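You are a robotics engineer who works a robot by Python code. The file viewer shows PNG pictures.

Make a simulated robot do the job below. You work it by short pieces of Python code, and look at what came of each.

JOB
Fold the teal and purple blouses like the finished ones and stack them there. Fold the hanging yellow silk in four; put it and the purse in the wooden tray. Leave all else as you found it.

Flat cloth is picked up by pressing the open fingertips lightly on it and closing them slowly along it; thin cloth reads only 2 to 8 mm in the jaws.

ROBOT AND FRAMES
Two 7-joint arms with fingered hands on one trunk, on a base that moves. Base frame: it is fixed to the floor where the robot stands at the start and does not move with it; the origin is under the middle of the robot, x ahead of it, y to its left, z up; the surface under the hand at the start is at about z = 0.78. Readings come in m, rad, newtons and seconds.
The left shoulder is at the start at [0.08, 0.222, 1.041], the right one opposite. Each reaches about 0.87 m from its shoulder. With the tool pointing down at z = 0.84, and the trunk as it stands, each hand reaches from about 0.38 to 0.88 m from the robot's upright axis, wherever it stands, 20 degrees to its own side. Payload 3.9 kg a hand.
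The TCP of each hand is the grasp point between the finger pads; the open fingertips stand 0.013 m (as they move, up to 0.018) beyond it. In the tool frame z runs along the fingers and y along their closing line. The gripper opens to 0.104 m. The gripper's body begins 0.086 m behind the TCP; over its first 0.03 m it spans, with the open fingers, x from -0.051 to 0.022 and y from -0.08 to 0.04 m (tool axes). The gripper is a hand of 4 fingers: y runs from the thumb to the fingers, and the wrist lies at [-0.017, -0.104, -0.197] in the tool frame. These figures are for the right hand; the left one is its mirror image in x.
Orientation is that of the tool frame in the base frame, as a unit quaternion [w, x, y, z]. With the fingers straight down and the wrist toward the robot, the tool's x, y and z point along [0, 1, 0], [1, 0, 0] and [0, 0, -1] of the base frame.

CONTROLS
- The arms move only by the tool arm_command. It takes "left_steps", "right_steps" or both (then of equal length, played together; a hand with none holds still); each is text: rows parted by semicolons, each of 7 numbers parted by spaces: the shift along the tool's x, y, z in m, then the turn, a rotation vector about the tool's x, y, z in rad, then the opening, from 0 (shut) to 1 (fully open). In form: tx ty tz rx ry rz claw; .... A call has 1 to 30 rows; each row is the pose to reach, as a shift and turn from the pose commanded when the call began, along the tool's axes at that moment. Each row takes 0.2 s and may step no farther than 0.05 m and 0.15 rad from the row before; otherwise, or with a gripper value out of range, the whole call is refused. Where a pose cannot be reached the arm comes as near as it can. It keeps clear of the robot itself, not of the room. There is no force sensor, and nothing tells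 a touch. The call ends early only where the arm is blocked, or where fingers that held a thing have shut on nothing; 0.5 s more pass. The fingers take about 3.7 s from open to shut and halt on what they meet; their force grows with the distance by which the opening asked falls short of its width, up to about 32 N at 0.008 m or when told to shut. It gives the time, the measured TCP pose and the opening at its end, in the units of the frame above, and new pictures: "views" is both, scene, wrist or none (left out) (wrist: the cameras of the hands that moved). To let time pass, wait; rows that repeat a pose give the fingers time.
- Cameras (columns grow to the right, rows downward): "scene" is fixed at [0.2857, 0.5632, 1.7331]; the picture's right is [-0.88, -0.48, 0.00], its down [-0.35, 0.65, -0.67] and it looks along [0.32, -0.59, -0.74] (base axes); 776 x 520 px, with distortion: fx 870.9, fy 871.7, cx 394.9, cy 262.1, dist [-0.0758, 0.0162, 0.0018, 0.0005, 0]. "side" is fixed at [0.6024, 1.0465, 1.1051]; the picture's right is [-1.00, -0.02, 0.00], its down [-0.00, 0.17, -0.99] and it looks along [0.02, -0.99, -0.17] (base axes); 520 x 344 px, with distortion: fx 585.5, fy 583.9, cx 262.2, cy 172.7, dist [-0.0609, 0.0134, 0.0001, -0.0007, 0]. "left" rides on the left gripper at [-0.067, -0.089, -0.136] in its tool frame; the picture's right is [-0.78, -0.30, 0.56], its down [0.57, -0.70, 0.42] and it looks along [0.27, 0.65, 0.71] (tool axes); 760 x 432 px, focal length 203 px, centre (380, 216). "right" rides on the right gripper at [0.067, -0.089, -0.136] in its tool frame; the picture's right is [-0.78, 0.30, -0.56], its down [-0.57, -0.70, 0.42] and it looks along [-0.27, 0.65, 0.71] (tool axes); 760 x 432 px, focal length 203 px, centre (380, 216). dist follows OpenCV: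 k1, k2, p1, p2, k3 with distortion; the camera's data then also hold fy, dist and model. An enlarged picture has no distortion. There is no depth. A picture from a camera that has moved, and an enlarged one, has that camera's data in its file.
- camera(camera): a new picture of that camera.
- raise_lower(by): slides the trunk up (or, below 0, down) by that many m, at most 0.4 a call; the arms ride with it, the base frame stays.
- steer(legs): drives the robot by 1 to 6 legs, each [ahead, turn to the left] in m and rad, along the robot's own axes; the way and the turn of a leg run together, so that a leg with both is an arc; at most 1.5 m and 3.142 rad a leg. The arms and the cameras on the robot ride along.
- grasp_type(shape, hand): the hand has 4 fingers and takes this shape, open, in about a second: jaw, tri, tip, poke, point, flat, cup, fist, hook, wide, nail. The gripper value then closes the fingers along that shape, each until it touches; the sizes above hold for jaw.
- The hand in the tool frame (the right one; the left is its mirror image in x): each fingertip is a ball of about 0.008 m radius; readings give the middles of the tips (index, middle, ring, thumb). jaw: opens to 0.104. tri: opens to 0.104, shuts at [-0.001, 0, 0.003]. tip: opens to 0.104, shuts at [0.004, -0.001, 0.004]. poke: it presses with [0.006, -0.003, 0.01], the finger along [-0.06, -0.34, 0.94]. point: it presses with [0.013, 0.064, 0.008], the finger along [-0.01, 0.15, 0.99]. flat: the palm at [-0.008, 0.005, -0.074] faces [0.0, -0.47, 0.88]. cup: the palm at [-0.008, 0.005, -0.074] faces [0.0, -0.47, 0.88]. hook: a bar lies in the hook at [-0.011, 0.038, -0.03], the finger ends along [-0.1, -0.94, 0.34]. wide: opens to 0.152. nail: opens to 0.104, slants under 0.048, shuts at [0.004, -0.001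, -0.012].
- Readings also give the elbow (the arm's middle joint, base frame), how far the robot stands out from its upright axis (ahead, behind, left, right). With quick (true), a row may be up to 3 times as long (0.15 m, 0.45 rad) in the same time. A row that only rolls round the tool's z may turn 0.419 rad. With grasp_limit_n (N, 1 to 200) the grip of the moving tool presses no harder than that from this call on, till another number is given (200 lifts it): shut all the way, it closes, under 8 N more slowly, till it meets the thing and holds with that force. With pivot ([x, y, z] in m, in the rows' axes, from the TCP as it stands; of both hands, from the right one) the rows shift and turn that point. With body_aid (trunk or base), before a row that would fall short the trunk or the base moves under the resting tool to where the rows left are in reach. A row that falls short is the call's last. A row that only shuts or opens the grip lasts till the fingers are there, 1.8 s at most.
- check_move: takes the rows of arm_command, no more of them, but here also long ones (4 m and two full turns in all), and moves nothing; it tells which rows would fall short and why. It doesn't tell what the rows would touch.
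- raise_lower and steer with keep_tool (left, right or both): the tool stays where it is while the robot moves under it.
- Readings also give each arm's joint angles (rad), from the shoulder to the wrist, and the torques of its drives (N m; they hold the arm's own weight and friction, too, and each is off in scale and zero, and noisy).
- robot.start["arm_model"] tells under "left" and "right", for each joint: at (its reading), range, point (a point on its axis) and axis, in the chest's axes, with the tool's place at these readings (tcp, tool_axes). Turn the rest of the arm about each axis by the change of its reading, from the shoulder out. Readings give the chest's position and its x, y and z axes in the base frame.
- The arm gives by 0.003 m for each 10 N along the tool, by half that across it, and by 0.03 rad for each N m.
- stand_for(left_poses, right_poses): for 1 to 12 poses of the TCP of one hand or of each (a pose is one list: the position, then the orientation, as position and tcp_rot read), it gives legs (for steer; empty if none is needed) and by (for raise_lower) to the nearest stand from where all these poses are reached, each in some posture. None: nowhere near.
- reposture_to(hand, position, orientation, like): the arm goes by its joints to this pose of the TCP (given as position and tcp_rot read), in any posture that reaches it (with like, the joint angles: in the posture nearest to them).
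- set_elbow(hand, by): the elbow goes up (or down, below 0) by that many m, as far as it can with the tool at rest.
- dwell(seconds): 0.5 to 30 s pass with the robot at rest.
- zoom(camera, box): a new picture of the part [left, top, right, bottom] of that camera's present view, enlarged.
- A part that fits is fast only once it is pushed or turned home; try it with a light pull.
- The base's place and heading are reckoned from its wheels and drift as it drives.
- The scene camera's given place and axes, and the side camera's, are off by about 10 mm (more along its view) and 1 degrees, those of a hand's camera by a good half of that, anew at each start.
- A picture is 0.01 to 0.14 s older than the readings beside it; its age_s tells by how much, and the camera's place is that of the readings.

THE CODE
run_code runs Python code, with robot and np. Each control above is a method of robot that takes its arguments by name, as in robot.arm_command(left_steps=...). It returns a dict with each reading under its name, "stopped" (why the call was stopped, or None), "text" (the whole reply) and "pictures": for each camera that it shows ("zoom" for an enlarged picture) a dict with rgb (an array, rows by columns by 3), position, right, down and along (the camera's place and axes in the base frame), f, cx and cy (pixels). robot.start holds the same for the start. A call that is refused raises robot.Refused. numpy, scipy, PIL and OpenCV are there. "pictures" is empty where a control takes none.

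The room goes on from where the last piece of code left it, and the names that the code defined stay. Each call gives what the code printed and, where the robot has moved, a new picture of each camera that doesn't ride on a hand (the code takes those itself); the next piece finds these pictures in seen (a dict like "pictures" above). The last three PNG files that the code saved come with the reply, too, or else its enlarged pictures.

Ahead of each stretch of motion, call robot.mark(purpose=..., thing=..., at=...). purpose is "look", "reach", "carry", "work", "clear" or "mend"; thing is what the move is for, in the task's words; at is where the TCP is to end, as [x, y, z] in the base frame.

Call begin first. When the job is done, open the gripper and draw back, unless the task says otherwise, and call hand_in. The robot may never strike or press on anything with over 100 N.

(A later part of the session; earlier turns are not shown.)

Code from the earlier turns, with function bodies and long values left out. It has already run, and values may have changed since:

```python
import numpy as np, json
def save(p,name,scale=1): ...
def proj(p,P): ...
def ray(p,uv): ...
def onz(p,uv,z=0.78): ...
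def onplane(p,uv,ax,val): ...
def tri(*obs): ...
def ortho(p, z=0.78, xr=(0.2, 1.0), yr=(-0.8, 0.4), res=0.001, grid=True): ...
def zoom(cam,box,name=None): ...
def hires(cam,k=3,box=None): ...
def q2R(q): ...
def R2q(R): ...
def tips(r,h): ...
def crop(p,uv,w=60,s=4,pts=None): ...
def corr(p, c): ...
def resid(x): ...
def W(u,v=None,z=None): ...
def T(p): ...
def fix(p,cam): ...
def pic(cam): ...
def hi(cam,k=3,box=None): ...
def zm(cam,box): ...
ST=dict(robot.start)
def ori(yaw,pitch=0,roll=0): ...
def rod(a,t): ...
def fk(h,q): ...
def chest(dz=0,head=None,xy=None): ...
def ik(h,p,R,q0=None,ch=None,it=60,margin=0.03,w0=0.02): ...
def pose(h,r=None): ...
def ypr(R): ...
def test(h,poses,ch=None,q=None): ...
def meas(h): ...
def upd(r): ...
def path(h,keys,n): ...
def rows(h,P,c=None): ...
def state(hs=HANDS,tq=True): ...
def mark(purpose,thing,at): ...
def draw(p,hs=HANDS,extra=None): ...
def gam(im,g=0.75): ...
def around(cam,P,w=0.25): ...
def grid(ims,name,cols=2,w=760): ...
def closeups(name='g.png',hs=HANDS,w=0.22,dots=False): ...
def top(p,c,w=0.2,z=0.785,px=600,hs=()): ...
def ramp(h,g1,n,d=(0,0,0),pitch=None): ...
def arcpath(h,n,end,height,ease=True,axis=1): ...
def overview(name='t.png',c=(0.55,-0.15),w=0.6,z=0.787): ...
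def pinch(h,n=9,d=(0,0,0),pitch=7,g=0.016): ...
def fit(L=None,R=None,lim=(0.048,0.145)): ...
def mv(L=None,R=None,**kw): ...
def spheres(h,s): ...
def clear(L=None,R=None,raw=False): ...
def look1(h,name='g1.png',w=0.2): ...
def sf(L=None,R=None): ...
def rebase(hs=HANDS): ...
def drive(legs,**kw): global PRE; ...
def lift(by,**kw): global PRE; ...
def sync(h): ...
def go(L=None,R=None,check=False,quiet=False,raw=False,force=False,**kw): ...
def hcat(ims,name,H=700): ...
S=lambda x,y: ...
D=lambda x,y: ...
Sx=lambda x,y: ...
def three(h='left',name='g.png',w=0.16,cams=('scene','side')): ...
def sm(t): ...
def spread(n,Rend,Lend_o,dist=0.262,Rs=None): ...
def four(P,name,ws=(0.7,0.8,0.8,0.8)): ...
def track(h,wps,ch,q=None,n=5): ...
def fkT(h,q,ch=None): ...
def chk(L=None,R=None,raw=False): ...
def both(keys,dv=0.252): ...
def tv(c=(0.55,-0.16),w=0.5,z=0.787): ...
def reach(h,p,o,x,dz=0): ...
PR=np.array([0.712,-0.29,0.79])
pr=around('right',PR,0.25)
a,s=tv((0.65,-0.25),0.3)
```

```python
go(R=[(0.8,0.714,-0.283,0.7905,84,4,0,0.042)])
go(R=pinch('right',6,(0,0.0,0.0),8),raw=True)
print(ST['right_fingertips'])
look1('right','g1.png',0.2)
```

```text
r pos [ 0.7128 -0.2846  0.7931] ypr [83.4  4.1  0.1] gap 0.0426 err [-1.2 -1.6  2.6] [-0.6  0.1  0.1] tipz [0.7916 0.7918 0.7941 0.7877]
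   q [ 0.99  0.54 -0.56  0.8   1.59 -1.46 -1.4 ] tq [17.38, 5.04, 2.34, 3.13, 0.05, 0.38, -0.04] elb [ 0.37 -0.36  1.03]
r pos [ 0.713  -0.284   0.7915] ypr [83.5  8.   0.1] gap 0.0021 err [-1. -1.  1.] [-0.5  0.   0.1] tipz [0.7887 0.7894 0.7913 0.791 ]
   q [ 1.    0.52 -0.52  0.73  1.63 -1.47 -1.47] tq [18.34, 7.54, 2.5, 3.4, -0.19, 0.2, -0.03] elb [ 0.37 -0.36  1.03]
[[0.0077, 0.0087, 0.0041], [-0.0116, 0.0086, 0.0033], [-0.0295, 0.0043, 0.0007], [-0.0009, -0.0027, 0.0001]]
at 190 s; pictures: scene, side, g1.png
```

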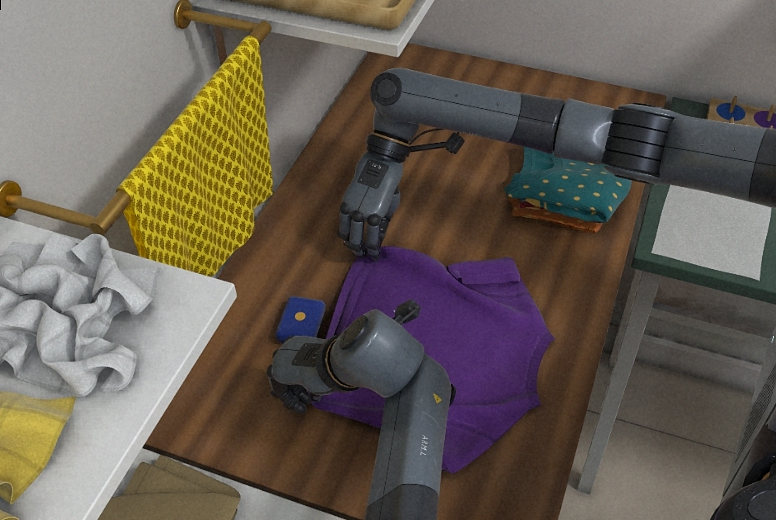

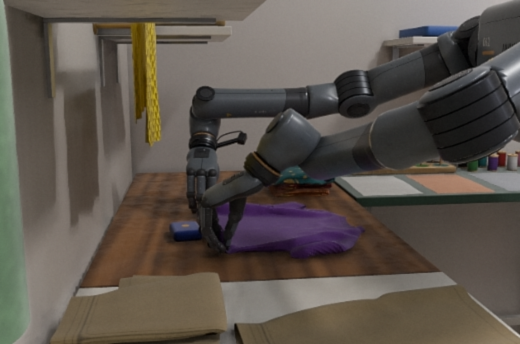

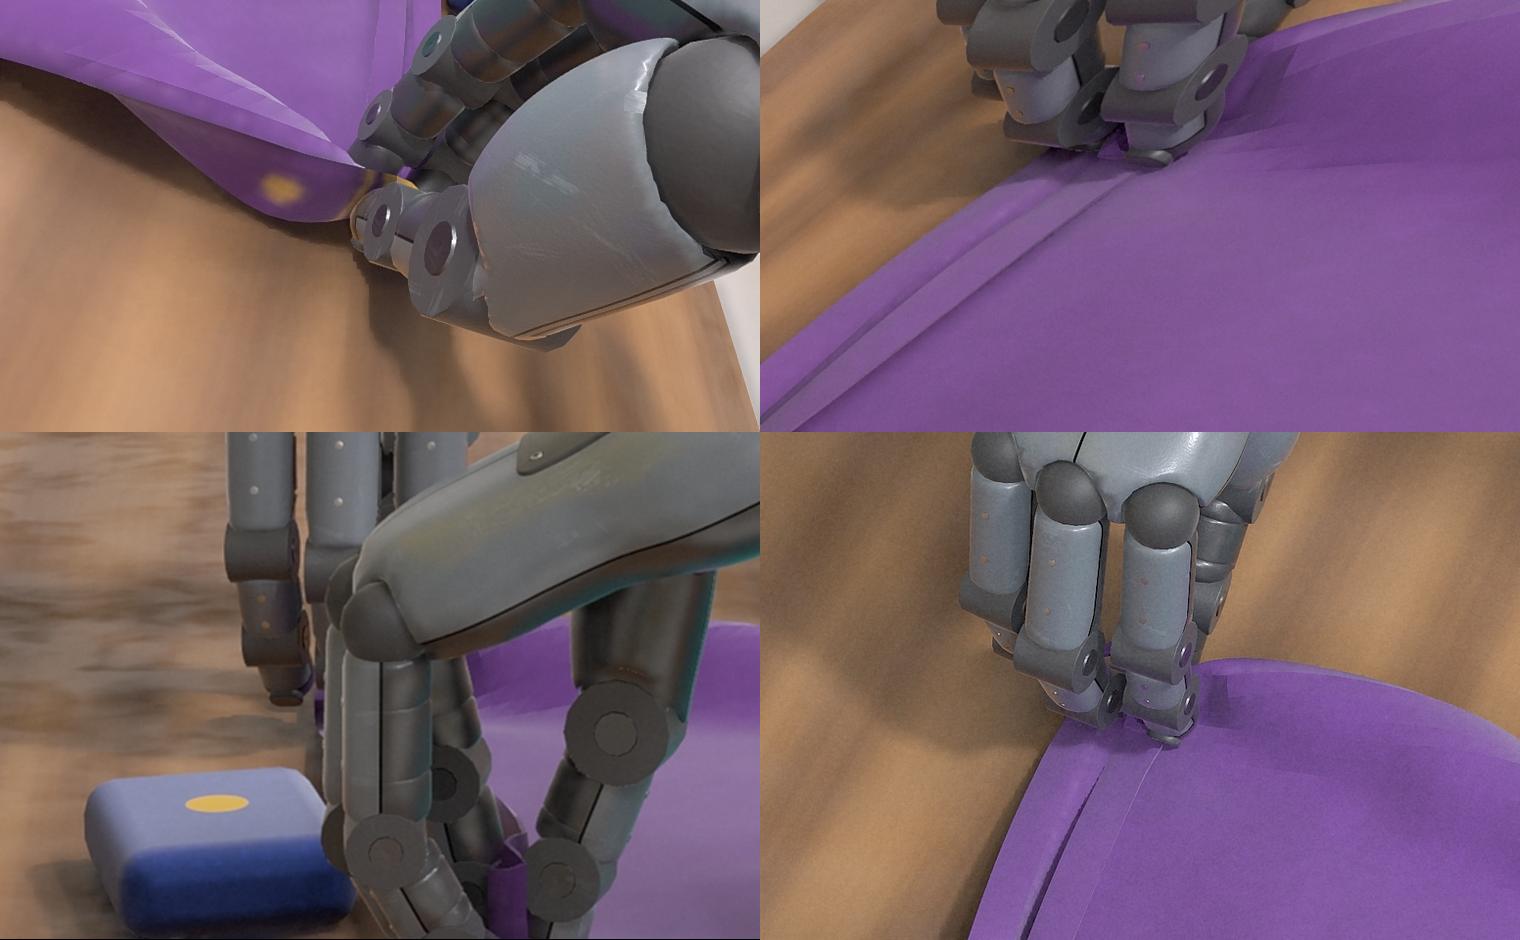

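```python
mark('work','purple blouse',(0.71,-0.195,0.806))
Rr=arcpath('right',10,[0.709,-0.196,0.807,86,-38,-8,0],0.042)
go(R=Rr,raw=True)
print(ST['right_fingertips'])
PR=pose('right')[0]
grid([tv()[0],gam(around('scene',PR,0.25)['rgb']),gam(around('left',PR+[0,0.0,-0.01],0.3)['rgb']),gam(around('right',PR,0.3)['rgb'])],'g2.png')
```

```text
r pos [ 0.7088 -0.197   0.807 ] ypr [ 85.6 -37.9  -7.7] gap 0.0 err [-0.2 -1.   0. ] [-0.4  0.1  0.3] tipz [0.7975 0.8009 0.8106 0.8085]
   q [ 1.07  0.43 -1.    1.2   1.   -1.49 -0.75] tq [19.3, 3.43, 5.16, 2.77, -1.05, 0.16, -0.04] elb [ 0.39 -0.32  1.03]
[[0.0077, 0.0087, 0.0041], [-0.011, 0.0078, 0.0036], [-0.03, 0.001, -0.0002], [-0.0012, -0.0022, 0.0]]
at 193 s; pictures: scene, side, g2.png
```

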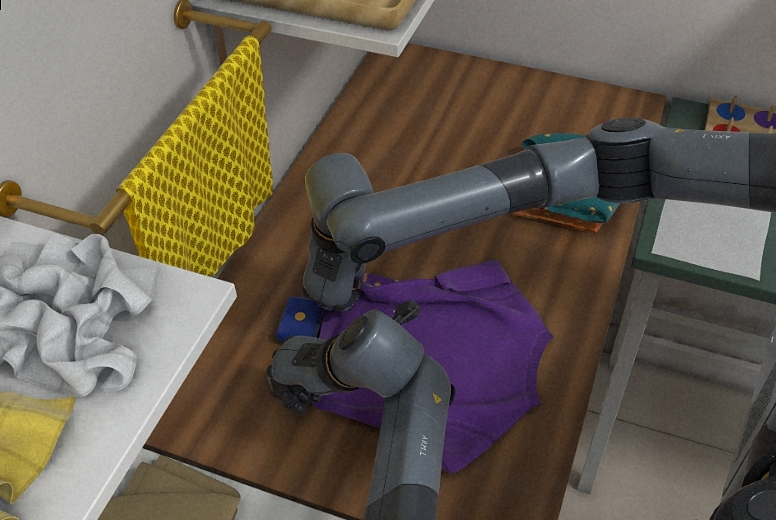

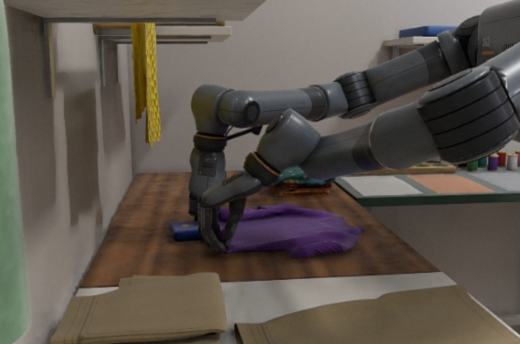

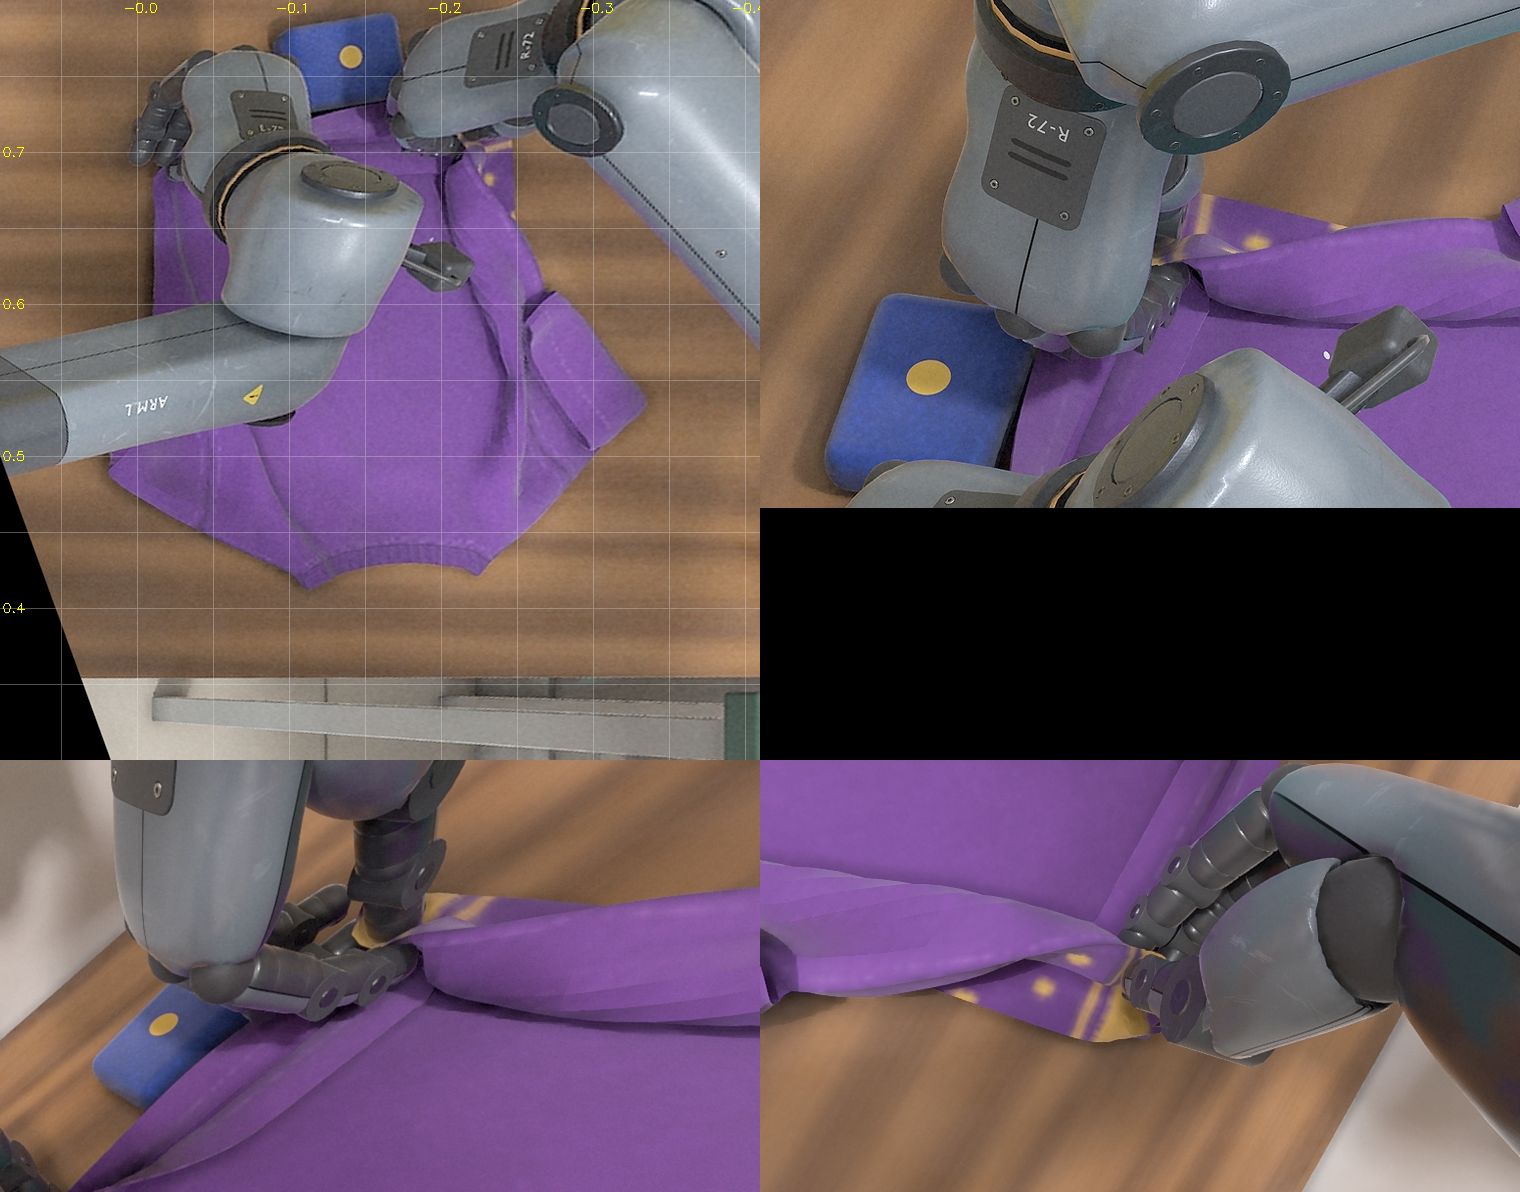

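```python
mark('clear','purple blouse',(0.705,-0.19,0.85))
R=[(0.8,0.707,-0.192,0.815,86,-36,-8,0.022),(1.2,0.703,-0.183,0.826,86,-34,-8,0.03),(1.8,0.69,-0.195,0.86,88,-28,-6,0.045)]
L=[(0.8,0.706,-0.025,0.805,-5,2,-3,0.022),(1.2,0.722,-0.025,0.813,-5,0,-3,0.03),(1.8,0.728,-0.022,0.845,-18,0,-2,0.045)]
go(L,R,quiet=True)
mark('reach','purple blouse',(0.54,-0.31,0.79))
R=[(1.0,0.60,-0.275,0.865,102,-8,-2,0.046),(2.0,0.542,-0.312,0.835,115,4,0,0.046)]
L=[(1.0,0.715,-0.025,0.855,-55,2,0,0.046),(2.0,0.705,-0.032,0.835,-84,4,0,0.046)]
mv(L,R)
PR=np.array([0.542,-0.312,0.79]); PL=np.array([0.705,-0.03,0.79])
pr=around('right',PR,0.3); pl=around('left',PL,0.3); a,s=tv()
grid([a,top(pr,(0.53,-0.30),0.2,0.79,760,['right']),top(pl,(0.68,-0.04),0.2,0.787,760,['left']),gam(around('side',(0.57,-0.16,0.8),0.45)['rgb'])],'g3.png')
```

```text
l pos [ 0.7051 -0.0348  0.8361] ypr [-84.7   4.5   0.3] gap 0.0448 err [ 0.1 -2.8  1.1] [-0.7  0.5  0.3] tipz [0.8343 0.8348 0.8386 0.8318]
   q [ 1.15  0.86 -1.2   1.5   1.84 -0.83 -0.7 ] tq [21.44, 5.59, 5.4, 0.23, -0.44, 0.77, -0.09] elb [0.45 0.32 1.1 ]
r pos [ 0.5406 -0.3121  0.8343] ypr [114.5   4.5   0.3] gap 0.0431 err [-1.4 -0.1 -0.7] [-0.5  0.5  0.3] tipz [0.8334 0.833  0.8363 0.829 ]
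   q [ 0.6   0.92 -0.45  1.61  1.82 -1.77 -1.49] tq [15.24, 8.52, 5.7, 2.86, 0.37, 0.07, 0.07] elb [ 0.26 -0.46  1.01]
at 198 s; pictures: scene, side, g3.png
```

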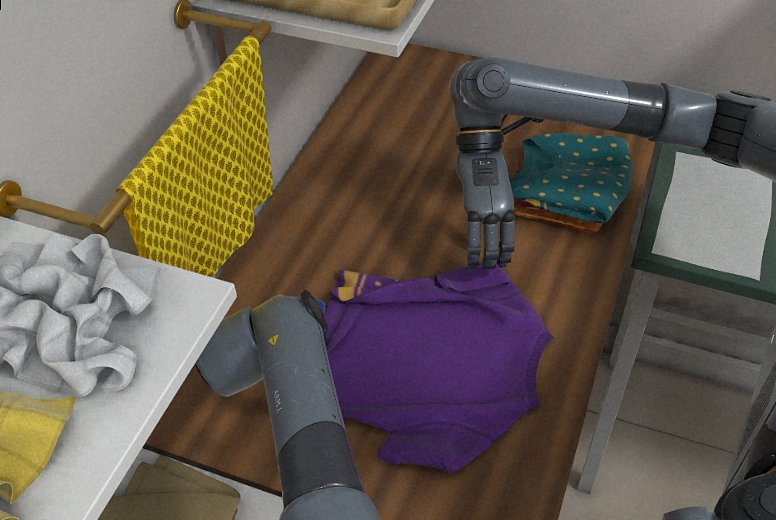

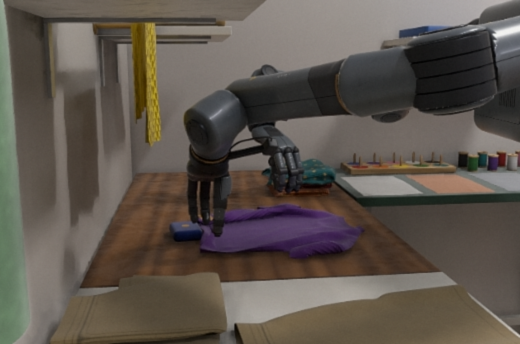

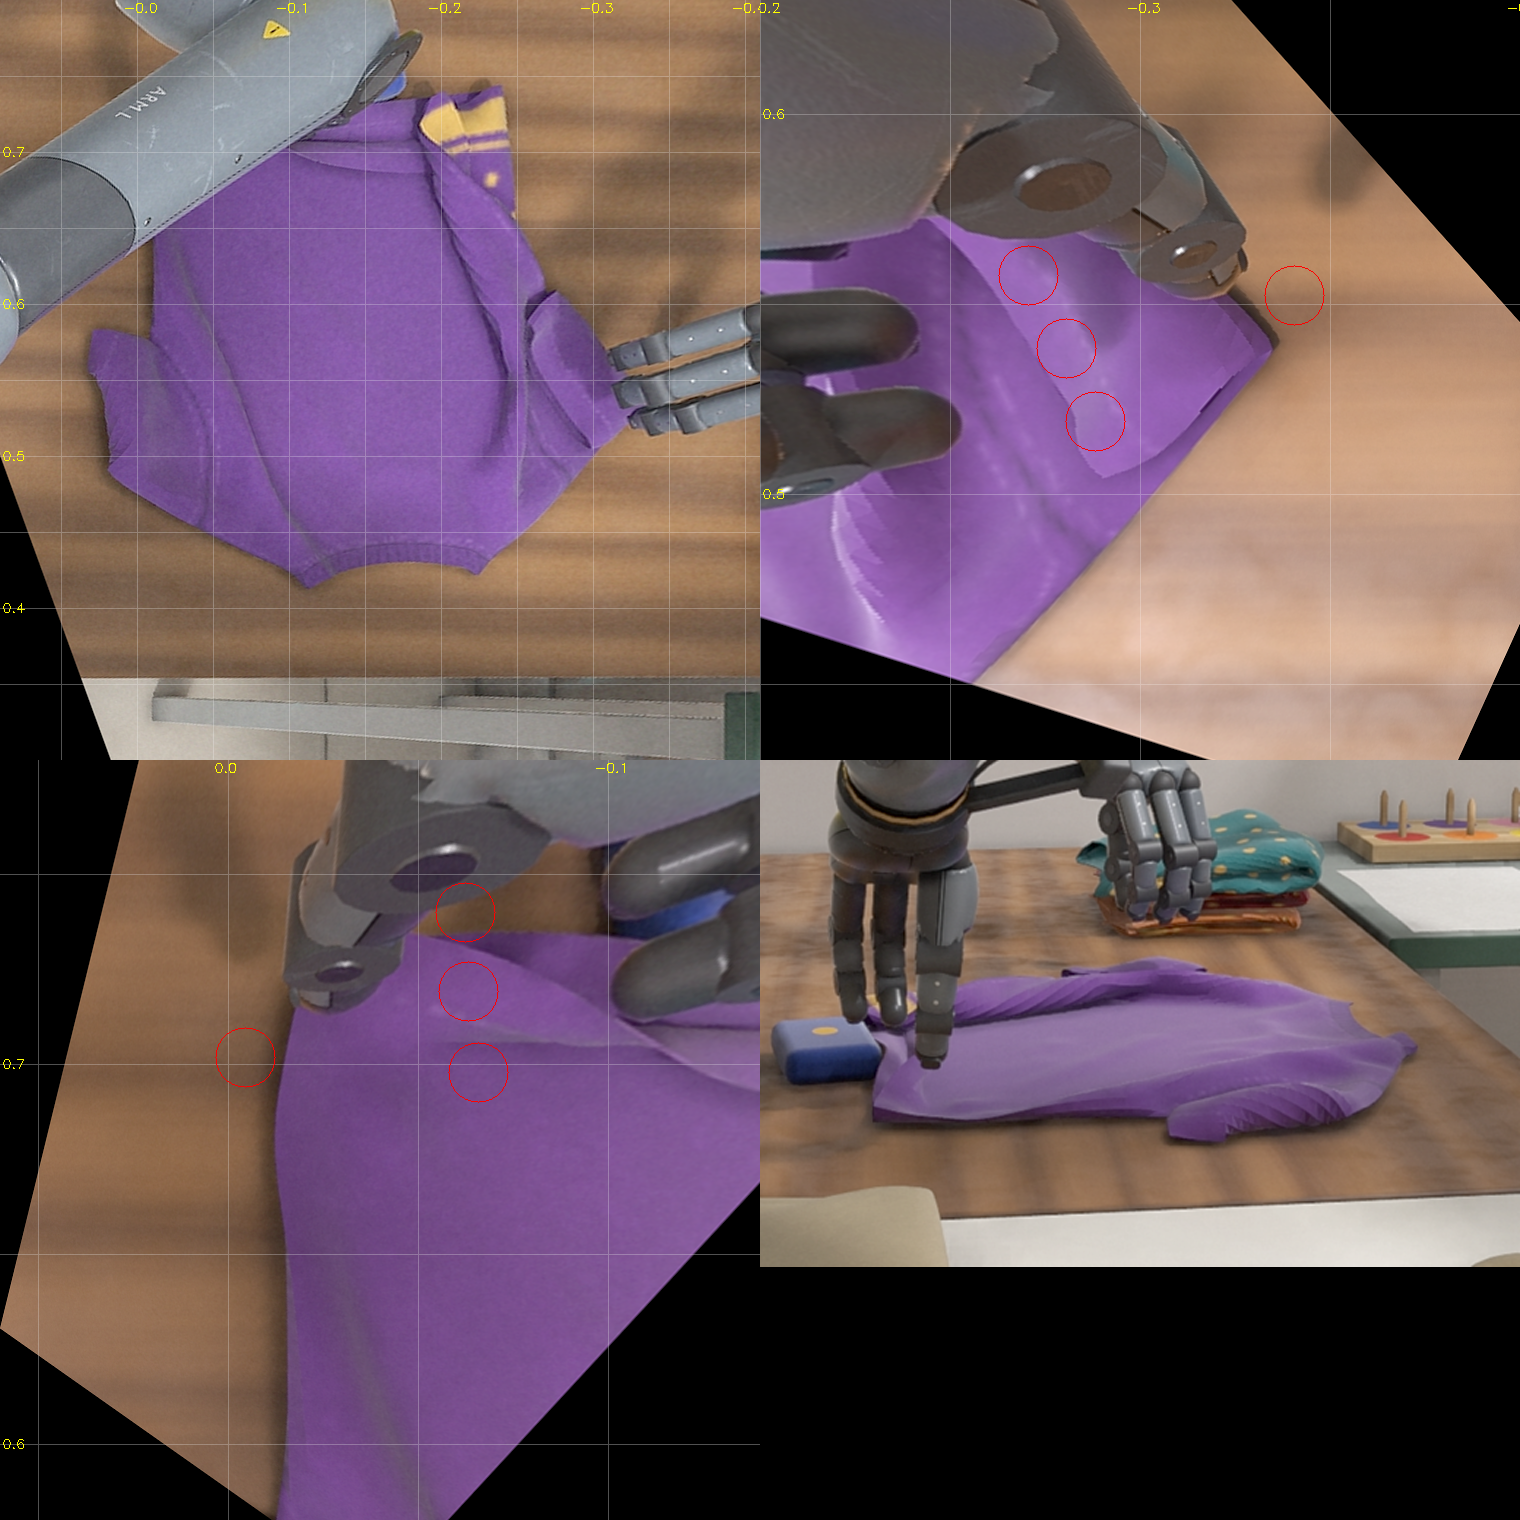

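```python
go([(0.8,0.711,-0.032,0.7945,-84,4,0,0.044)],[(0.8,0.541,-0.310,0.7915,115,5,0,0.046)])
go(pinch('left',6,(0,0,0),8),pinch('right',6,(0,0,0),8),raw=True)
print(ST['left_fingertips'],ST['right_fingertips'])
closeups('g4.png',w=0.2)
```

```text
l pos [ 0.7113 -0.0348  0.8   ] ypr [-84.6   4.4   0.4] gap 0.0456 err [ 0.3 -2.8  5.5] [-0.6  0.4  0.4] tipz [0.7982 0.7987 0.8032 0.7957]
   q [ 1.1   0.79 -1.2   1.4   1.83 -0.82 -0.76] tq [17.9, 5.05, 2.82, 0.16, -0.68, 0.28, -0.17] elb [0.45 0.3  1.08]
r pos [ 0.5394 -0.3097  0.7942] ypr [1.145e+02 4.800e+00 1.000e-01] gap 0.0437 err [-1.6  0.3  2.7] [-0.5 -0.2  0.1] tipz [0.7935 0.793  0.7965 0.7887]
   q [ 0.58  0.89 -0.52  1.55  1.78 -1.71 -1.57] tq [11.53, 8.4, 4.28, 2.57, 0.22, 0.31, -0.12] elb [ 0.26 -0.46  1.  ]
l pos [ 0.7118 -0.035   0.7981] ypr [-84.5   8.5   0.5] gap 0.0044 err [ 0.8 -3.   3.6] [-0.5  0.5  0.5] tipz [0.7966 0.7974 0.7993 0.8   ]
   q [ 1.06  0.8  -1.15  1.4   1.87 -0.79 -0.84] tq [18.54, 6.14, 3.84, 0.49, -0.49, 0.25, -0.1] elb [0.45 0.31 1.07]
r pos [ 0.5389 -0.3094  0.7924] ypr [1.146e+02 8.200e+00 1.000e-01] gap 0.0055 err [-2.1  0.6  0.9] [-0.4  0.2  0.1] tipz [0.7912 0.7909 0.7935 0.7917]
   q [ 0.58  0.87 -0.5   1.5   1.82 -1.74 -1.59] tq [14.13, 9.52, 5.13, 2.91, 0.02, 0.12, 0.05] elb [ 0.26 -0.46  1.  ]
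[[-0.0078, 0.0089, 0.0028], [0.0104, 0.0086, 0.0021], [0.0301, 0.005, -0.0002], [0.0022, 0.0013, -0.0017]] [[0.008, 0.0102, 0.0027], [-0.0108, 0.0108, 0.003], [-0.0298, 0.0058, -0.0004], [-0.0009, -0.0034, 0.0002]]
at 202 s; pictures: scene, side, g4.png
```

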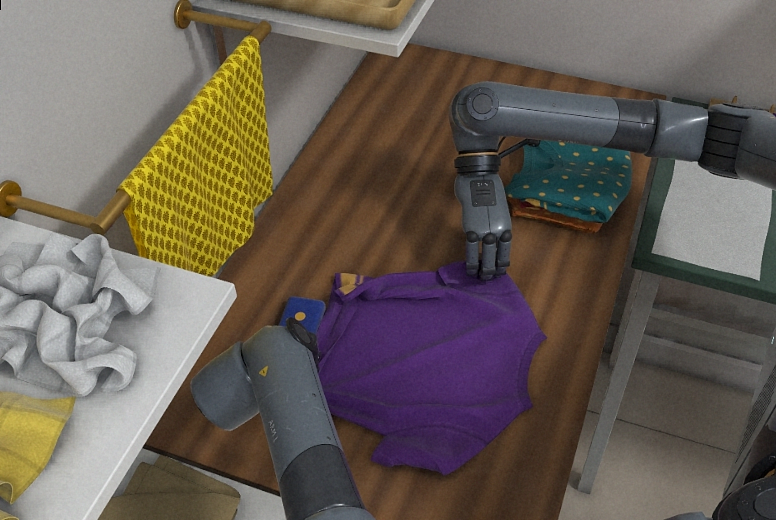

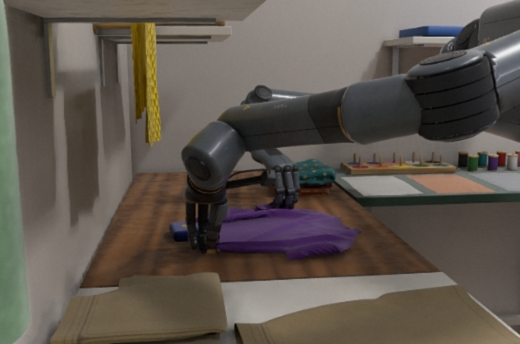

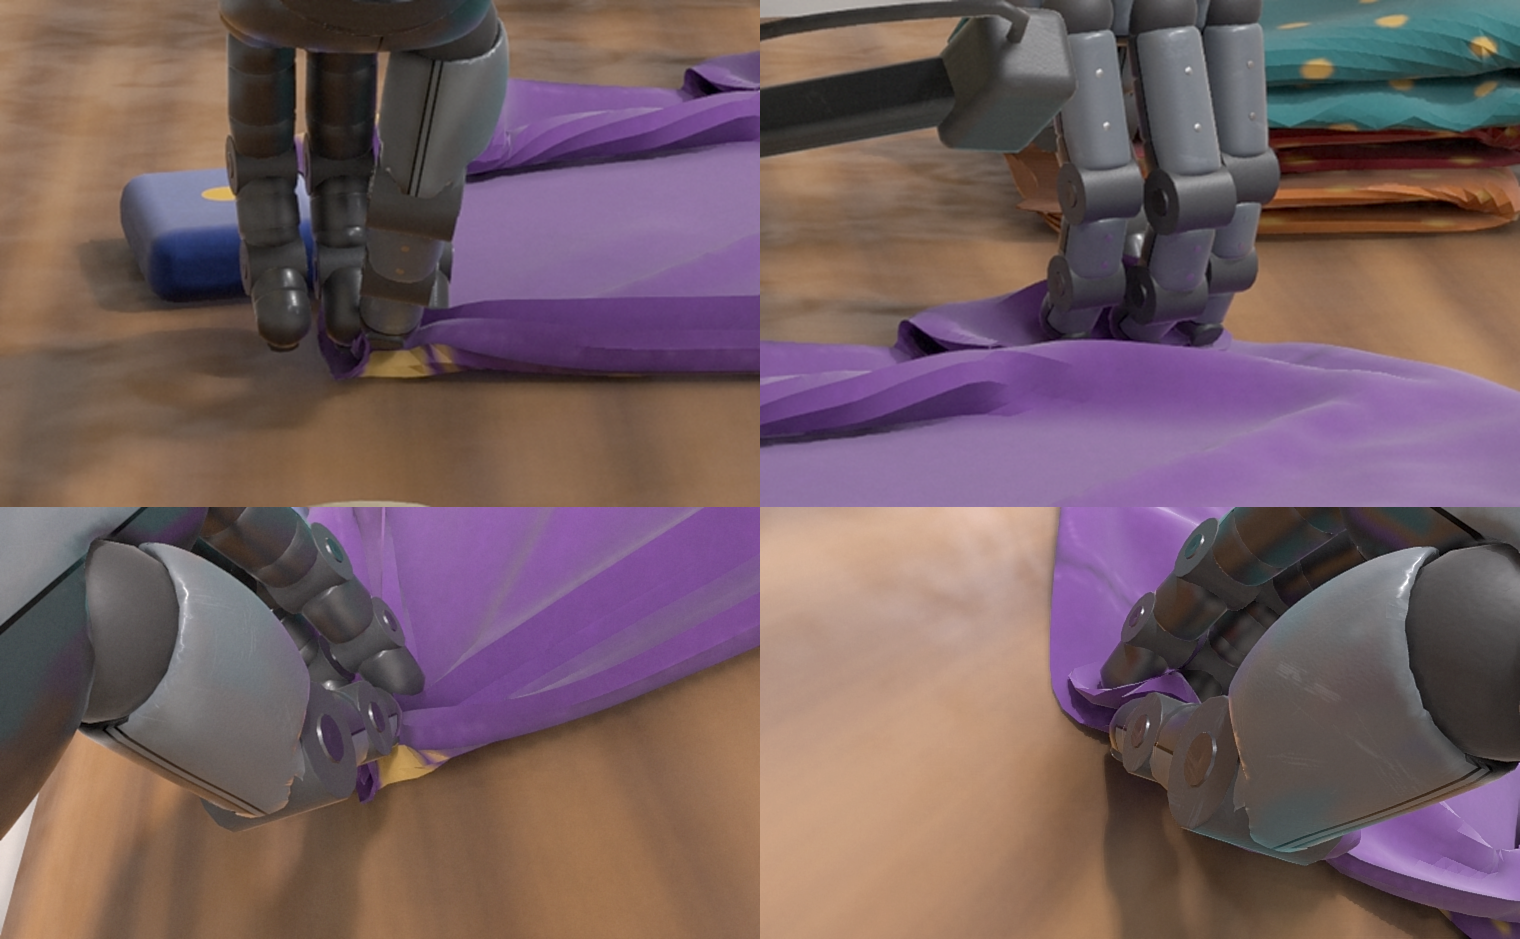

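```python
a,s=tv(); save(a,'g5.png')
```

```text
at 202 s; pictures: g5.png
```

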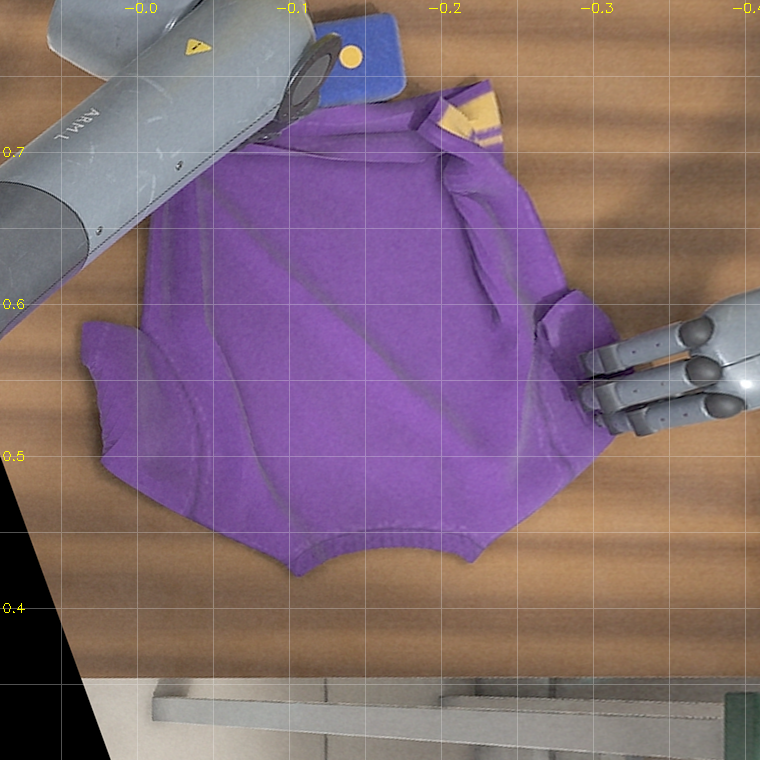

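```python
mark('work','purple blouse',(0.515,-0.165,0.812))
Rr=arcpath('right',13,[0.516,-0.165,0.813,86,-35,0,0],0.068)
go(R=Rr,raw=True)
print(ST['right_fingertips'])
PR=pose('right')[0]
grid([tv()[0],gam(around('side',(0.57,-0.16,0.8),0.45)['rgb']),gam(around('left',PR+[0.03,0.0,-0.01],0.4)['rgb']),gam(around('right',PR+[0.03,-0.03,0],0.4)['rgb'])],'g6.png')
```

```text
r pos [ 0.5148 -0.1637  0.8133] ypr [ 85.8 -34.8   0. ] gap 0.0027 err [-1.2  1.3  0.3] [-0.2  0.2  0. ] tipz [0.8048 0.8036 0.8115 0.8152]
   q [ 0.79  0.73 -0.98  2.03  1.08 -1.68 -0.35] tq [13.78, 2.82, 5.77, 3.3, -1.08, 0.22, 0.05] elb [ 0.31 -0.41  1.  ]
[[0.0083, 0.0087, 0.0043], [-0.0112, 0.0109, 0.0042], [-0.03, 0.0038, -0.0004], [-0.0018, -0.0027, -0.0004]]
at 205 s; pictures: scene, side, g6.png
```

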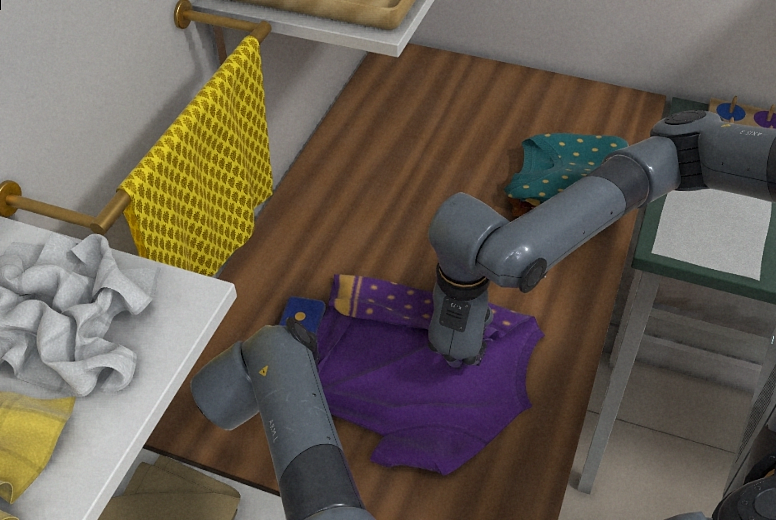

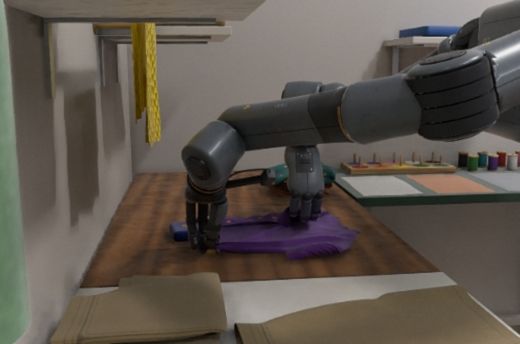

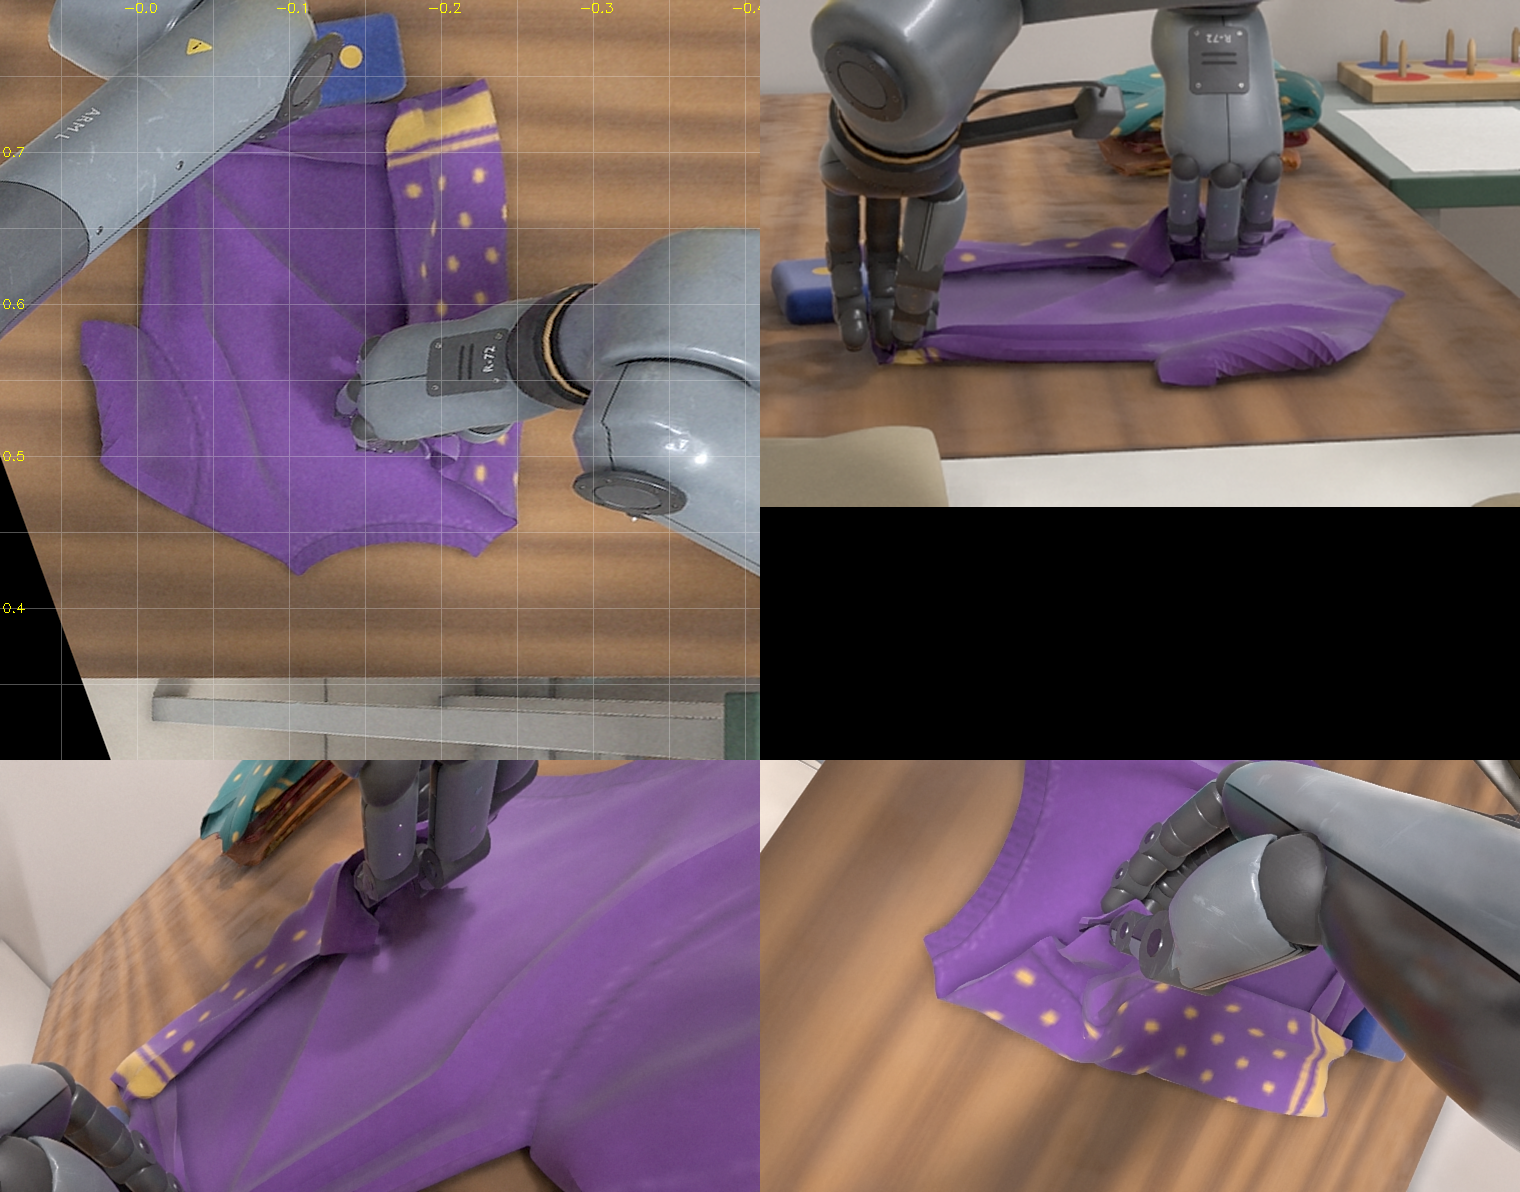

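```python
mark('work','purple blouse',(0.71,-0.05,0.835))
go([(0.8,0.711,-0.042,0.83,-84,-2,0,0)],[(0.8,0.519,-0.148,0.809,86,-35,0,0)])
print(ST['left_fingertips'],ST['right_fingertips'])
closeups('g7.png',w=0.22)
```

```text
l pos [ 0.7107 -0.0444  0.8314] ypr [-84.5  -1.4   0.3] gap 0.0 err [-0.3 -2.4  1.4] [-0.5  0.6  0.3] tipz [0.8269 0.8272 0.8313 0.8319]
   q [ 1.22  0.79 -1.26  1.43  1.78 -0.88 -0.62] tq [22.63, 5.57, 5.43, -0.1, -0.49, 0.68, -0.15] elb [0.46 0.29 1.1 ]
r pos [ 0.5188 -0.1474  0.8096] ypr [ 85.9 -34.7   0. ] gap 0.0027 err [-0.2  0.6  0.6] [-0.1  0.3  0. ] tipz [0.8011 0.7999 0.8077 0.8115]
   q [ 0.81  0.68 -1.    2.    1.07 -1.68 -0.33] tq [13.98, 1.89, 5.79, 3.28, -0.97, 0.23, 0.01] elb [ 0.32 -0.4   1.  ]
[[-0.008, 0.0095, 0.0042], [0.0113, 0.0073, 0.0041], [0.0305, 0.002, 0.0002], [0.002, 0.0012, -0.0005]] [[0.0083, 0.0087, 0.0043], [-0.0112, 0.0109, 0.0042], [-0.03, 0.0038, -0.0004], [-0.0018, -0.0027, -0.0004]]
at 206 s; pictures: scene, side, g7.png
```

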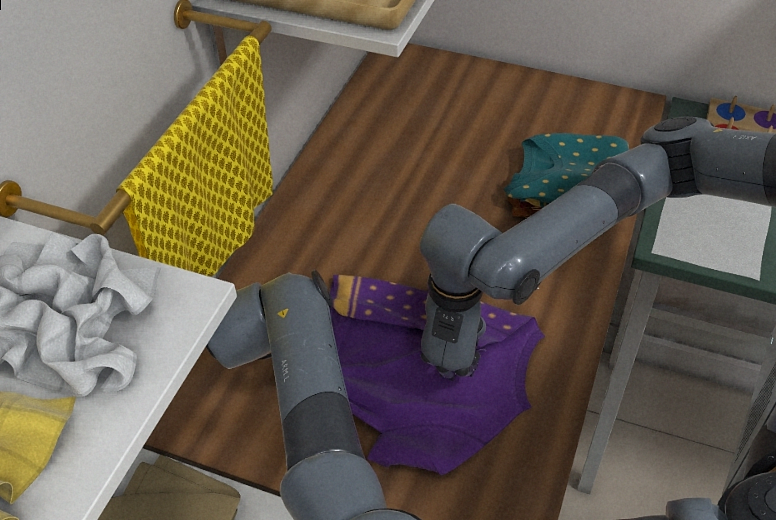

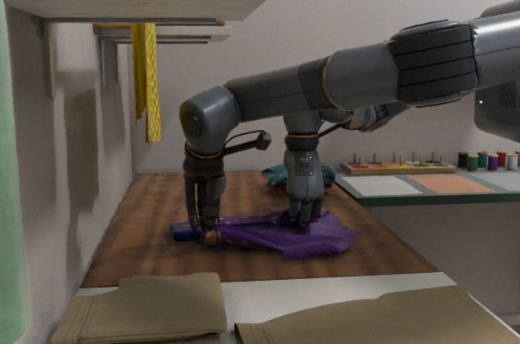

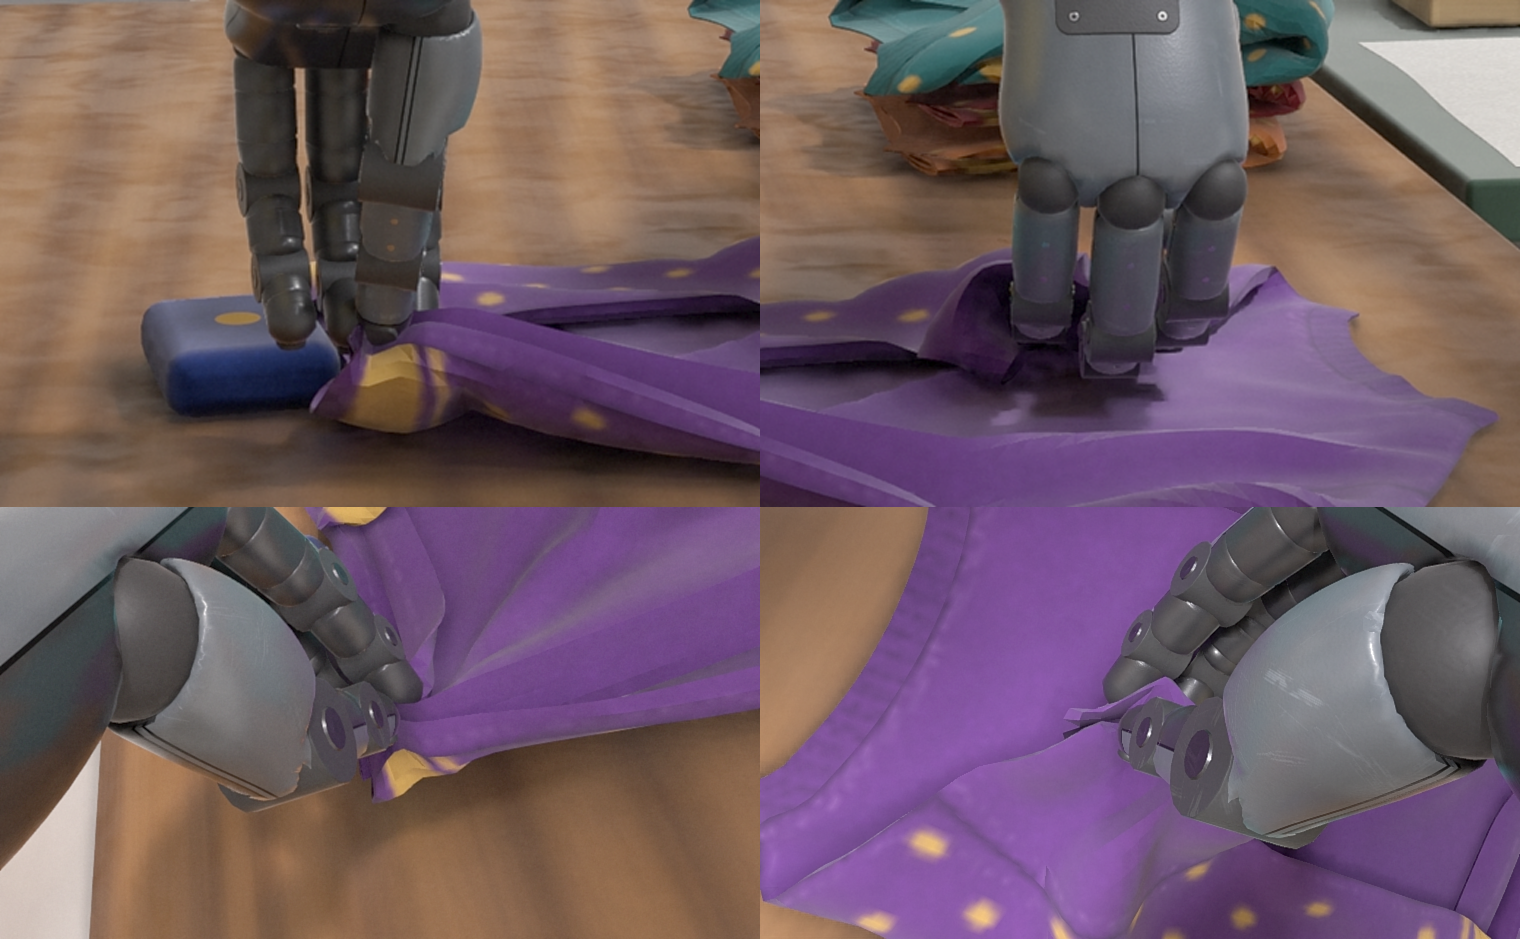

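```python
mark('work','purple blouse',(0.706,-0.128,0.81))
mv([(0.6,0.709,-0.068,0.843,-83,-12,3,0),(1.2,0.707,-0.106,0.832,-82,-26,7,0),(1.8,0.706,-0.130,0.812,-82,-35,10,0)])
print(ST['left_fingertips'])
PL=pose('left')[0]
grid([tv()[0],gam(around('side',(0.62,-0.1,0.8),0.35)['rgb']),gam(around('left',PL+[-0.03,0.03,-0.01],0.35)['rgb']),gam(around('right',PL,0.35)['rgb'])],'g8.png')
```

```text
Traceback (most recent call last):
  File "code114", line 2, in <module>
    mv([(0.6,0.709,-0.068,0.843,-83,-12,3,0),(1.2,0.707,-0.106,0.832,-82,-26,7,0),(1.8,0.706,-0.130,0.812,-82,-35,10,0)])
    ~~^^^^^^^^^^^^^^^^^^^^^^^^^^^^^^^^^^^^^^^^^^^^^^^^^^^^^^^^^^^^^^^^^^^^^^^^^^^^^^^^^^^^^^^^^^^^^^^^^^^^^^^^^^^^^^^^^^^
  File "code38", line 8, in mv
    def mv(L=None,R=None,**kw): return go(*fit(L,R),**kw)
                                       ~~^^^^^^^^^^^^^^^^
  File "code69", line 16, in go
    assert t.startswith('every row is in reach'),t
           ~~~~~~~~~~~~^^^^^^^^^^^^^^^^^^^^^^^^^
AssertionError: left hand would fall short: row 8, 9 (row 8: the arm would meet the other arm; short by 0.015 m and 0.07 rad; the last pose is in reach with the trunk moved by -0.05 m; with body_aid the robot looks for a place from which the rows are in reach)
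left fingertips at the last pose, as now bent (base frame): [[0.712, -0.044, 0.804], [0.729, -0.037, 0.809], [0.746, -0.031, 0.818], [0.719, -0.039, 0.814]]
at 206 s; pictures: scene, side
```

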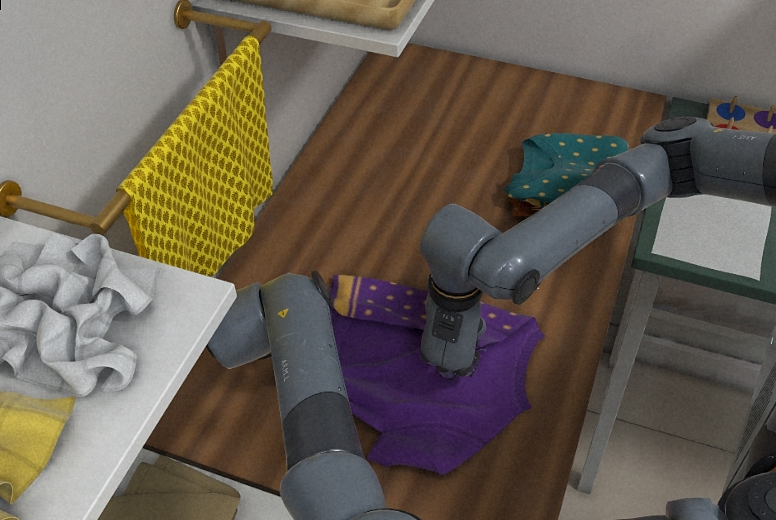

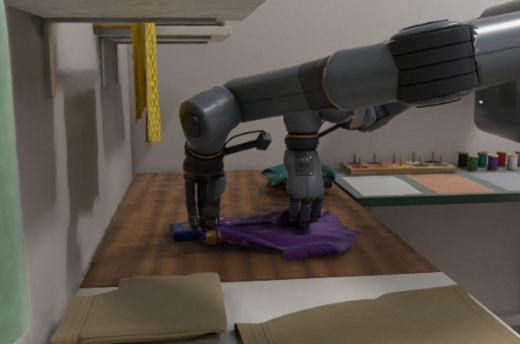

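```python
mark('clear','purple blouse',(0.50,-0.28,0.89))
mv(R=[(0.8,0.519,-0.142,0.817,86,-35,0,0.022),(1.2,0.519,-0.132,0.826,86,-33,0,0.03),(1.8,0.515,-0.14,0.862,82,-26,0,0.04),(3.0,0.50,-0.28,0.89,50,0,0,0.046)],quiet=True)
mark('work','purple blouse',(0.706,-0.128,0.81))
mv([(0.6,0.709,-0.068,0.843,-83,-12,3,0),(1.2,0.707,-0.106,0.832,-82,-26,7,0),(1.8,0.706,-0.130,0.812,-82,-35,10,0)])
print(ST['left_fingertips'])
PL=pose('left')[0]
grid([tv()[0],gam(around('side',(0.62,-0.1,0.8),0.35)['rgb']),gam(around('left',PL+[-0.03,0.03,-0.01],0.35)['rgb']),gam(around('right',PL,0.35)['rgb'])],'g8.png')
```

```text
l pos [ 0.705  -0.1325  0.8144] ypr [-82.8 -34.6  10.5] gap 0.0 err [-1.  -2.5  2.4] [-0.8  0.4  0.5] tipz [0.8055 0.8087 0.8187 0.814 ]
   q [ 1.49  0.19 -1.55  0.94  1.47 -1.2  -0.24] tq [22.85, 5.35, 3.18, -1.27, -1.19, 0.33, -0.09] elb [0.47 0.11 1.12]
[[-0.0064, 0.0081, 0.004], [0.0111, 0.0076, 0.0043], [0.0305, 0.002, 0.0002], [0.0028, 0.0036, -0.0014]]
at 213 s; pictures: scene, side, g8.png
```

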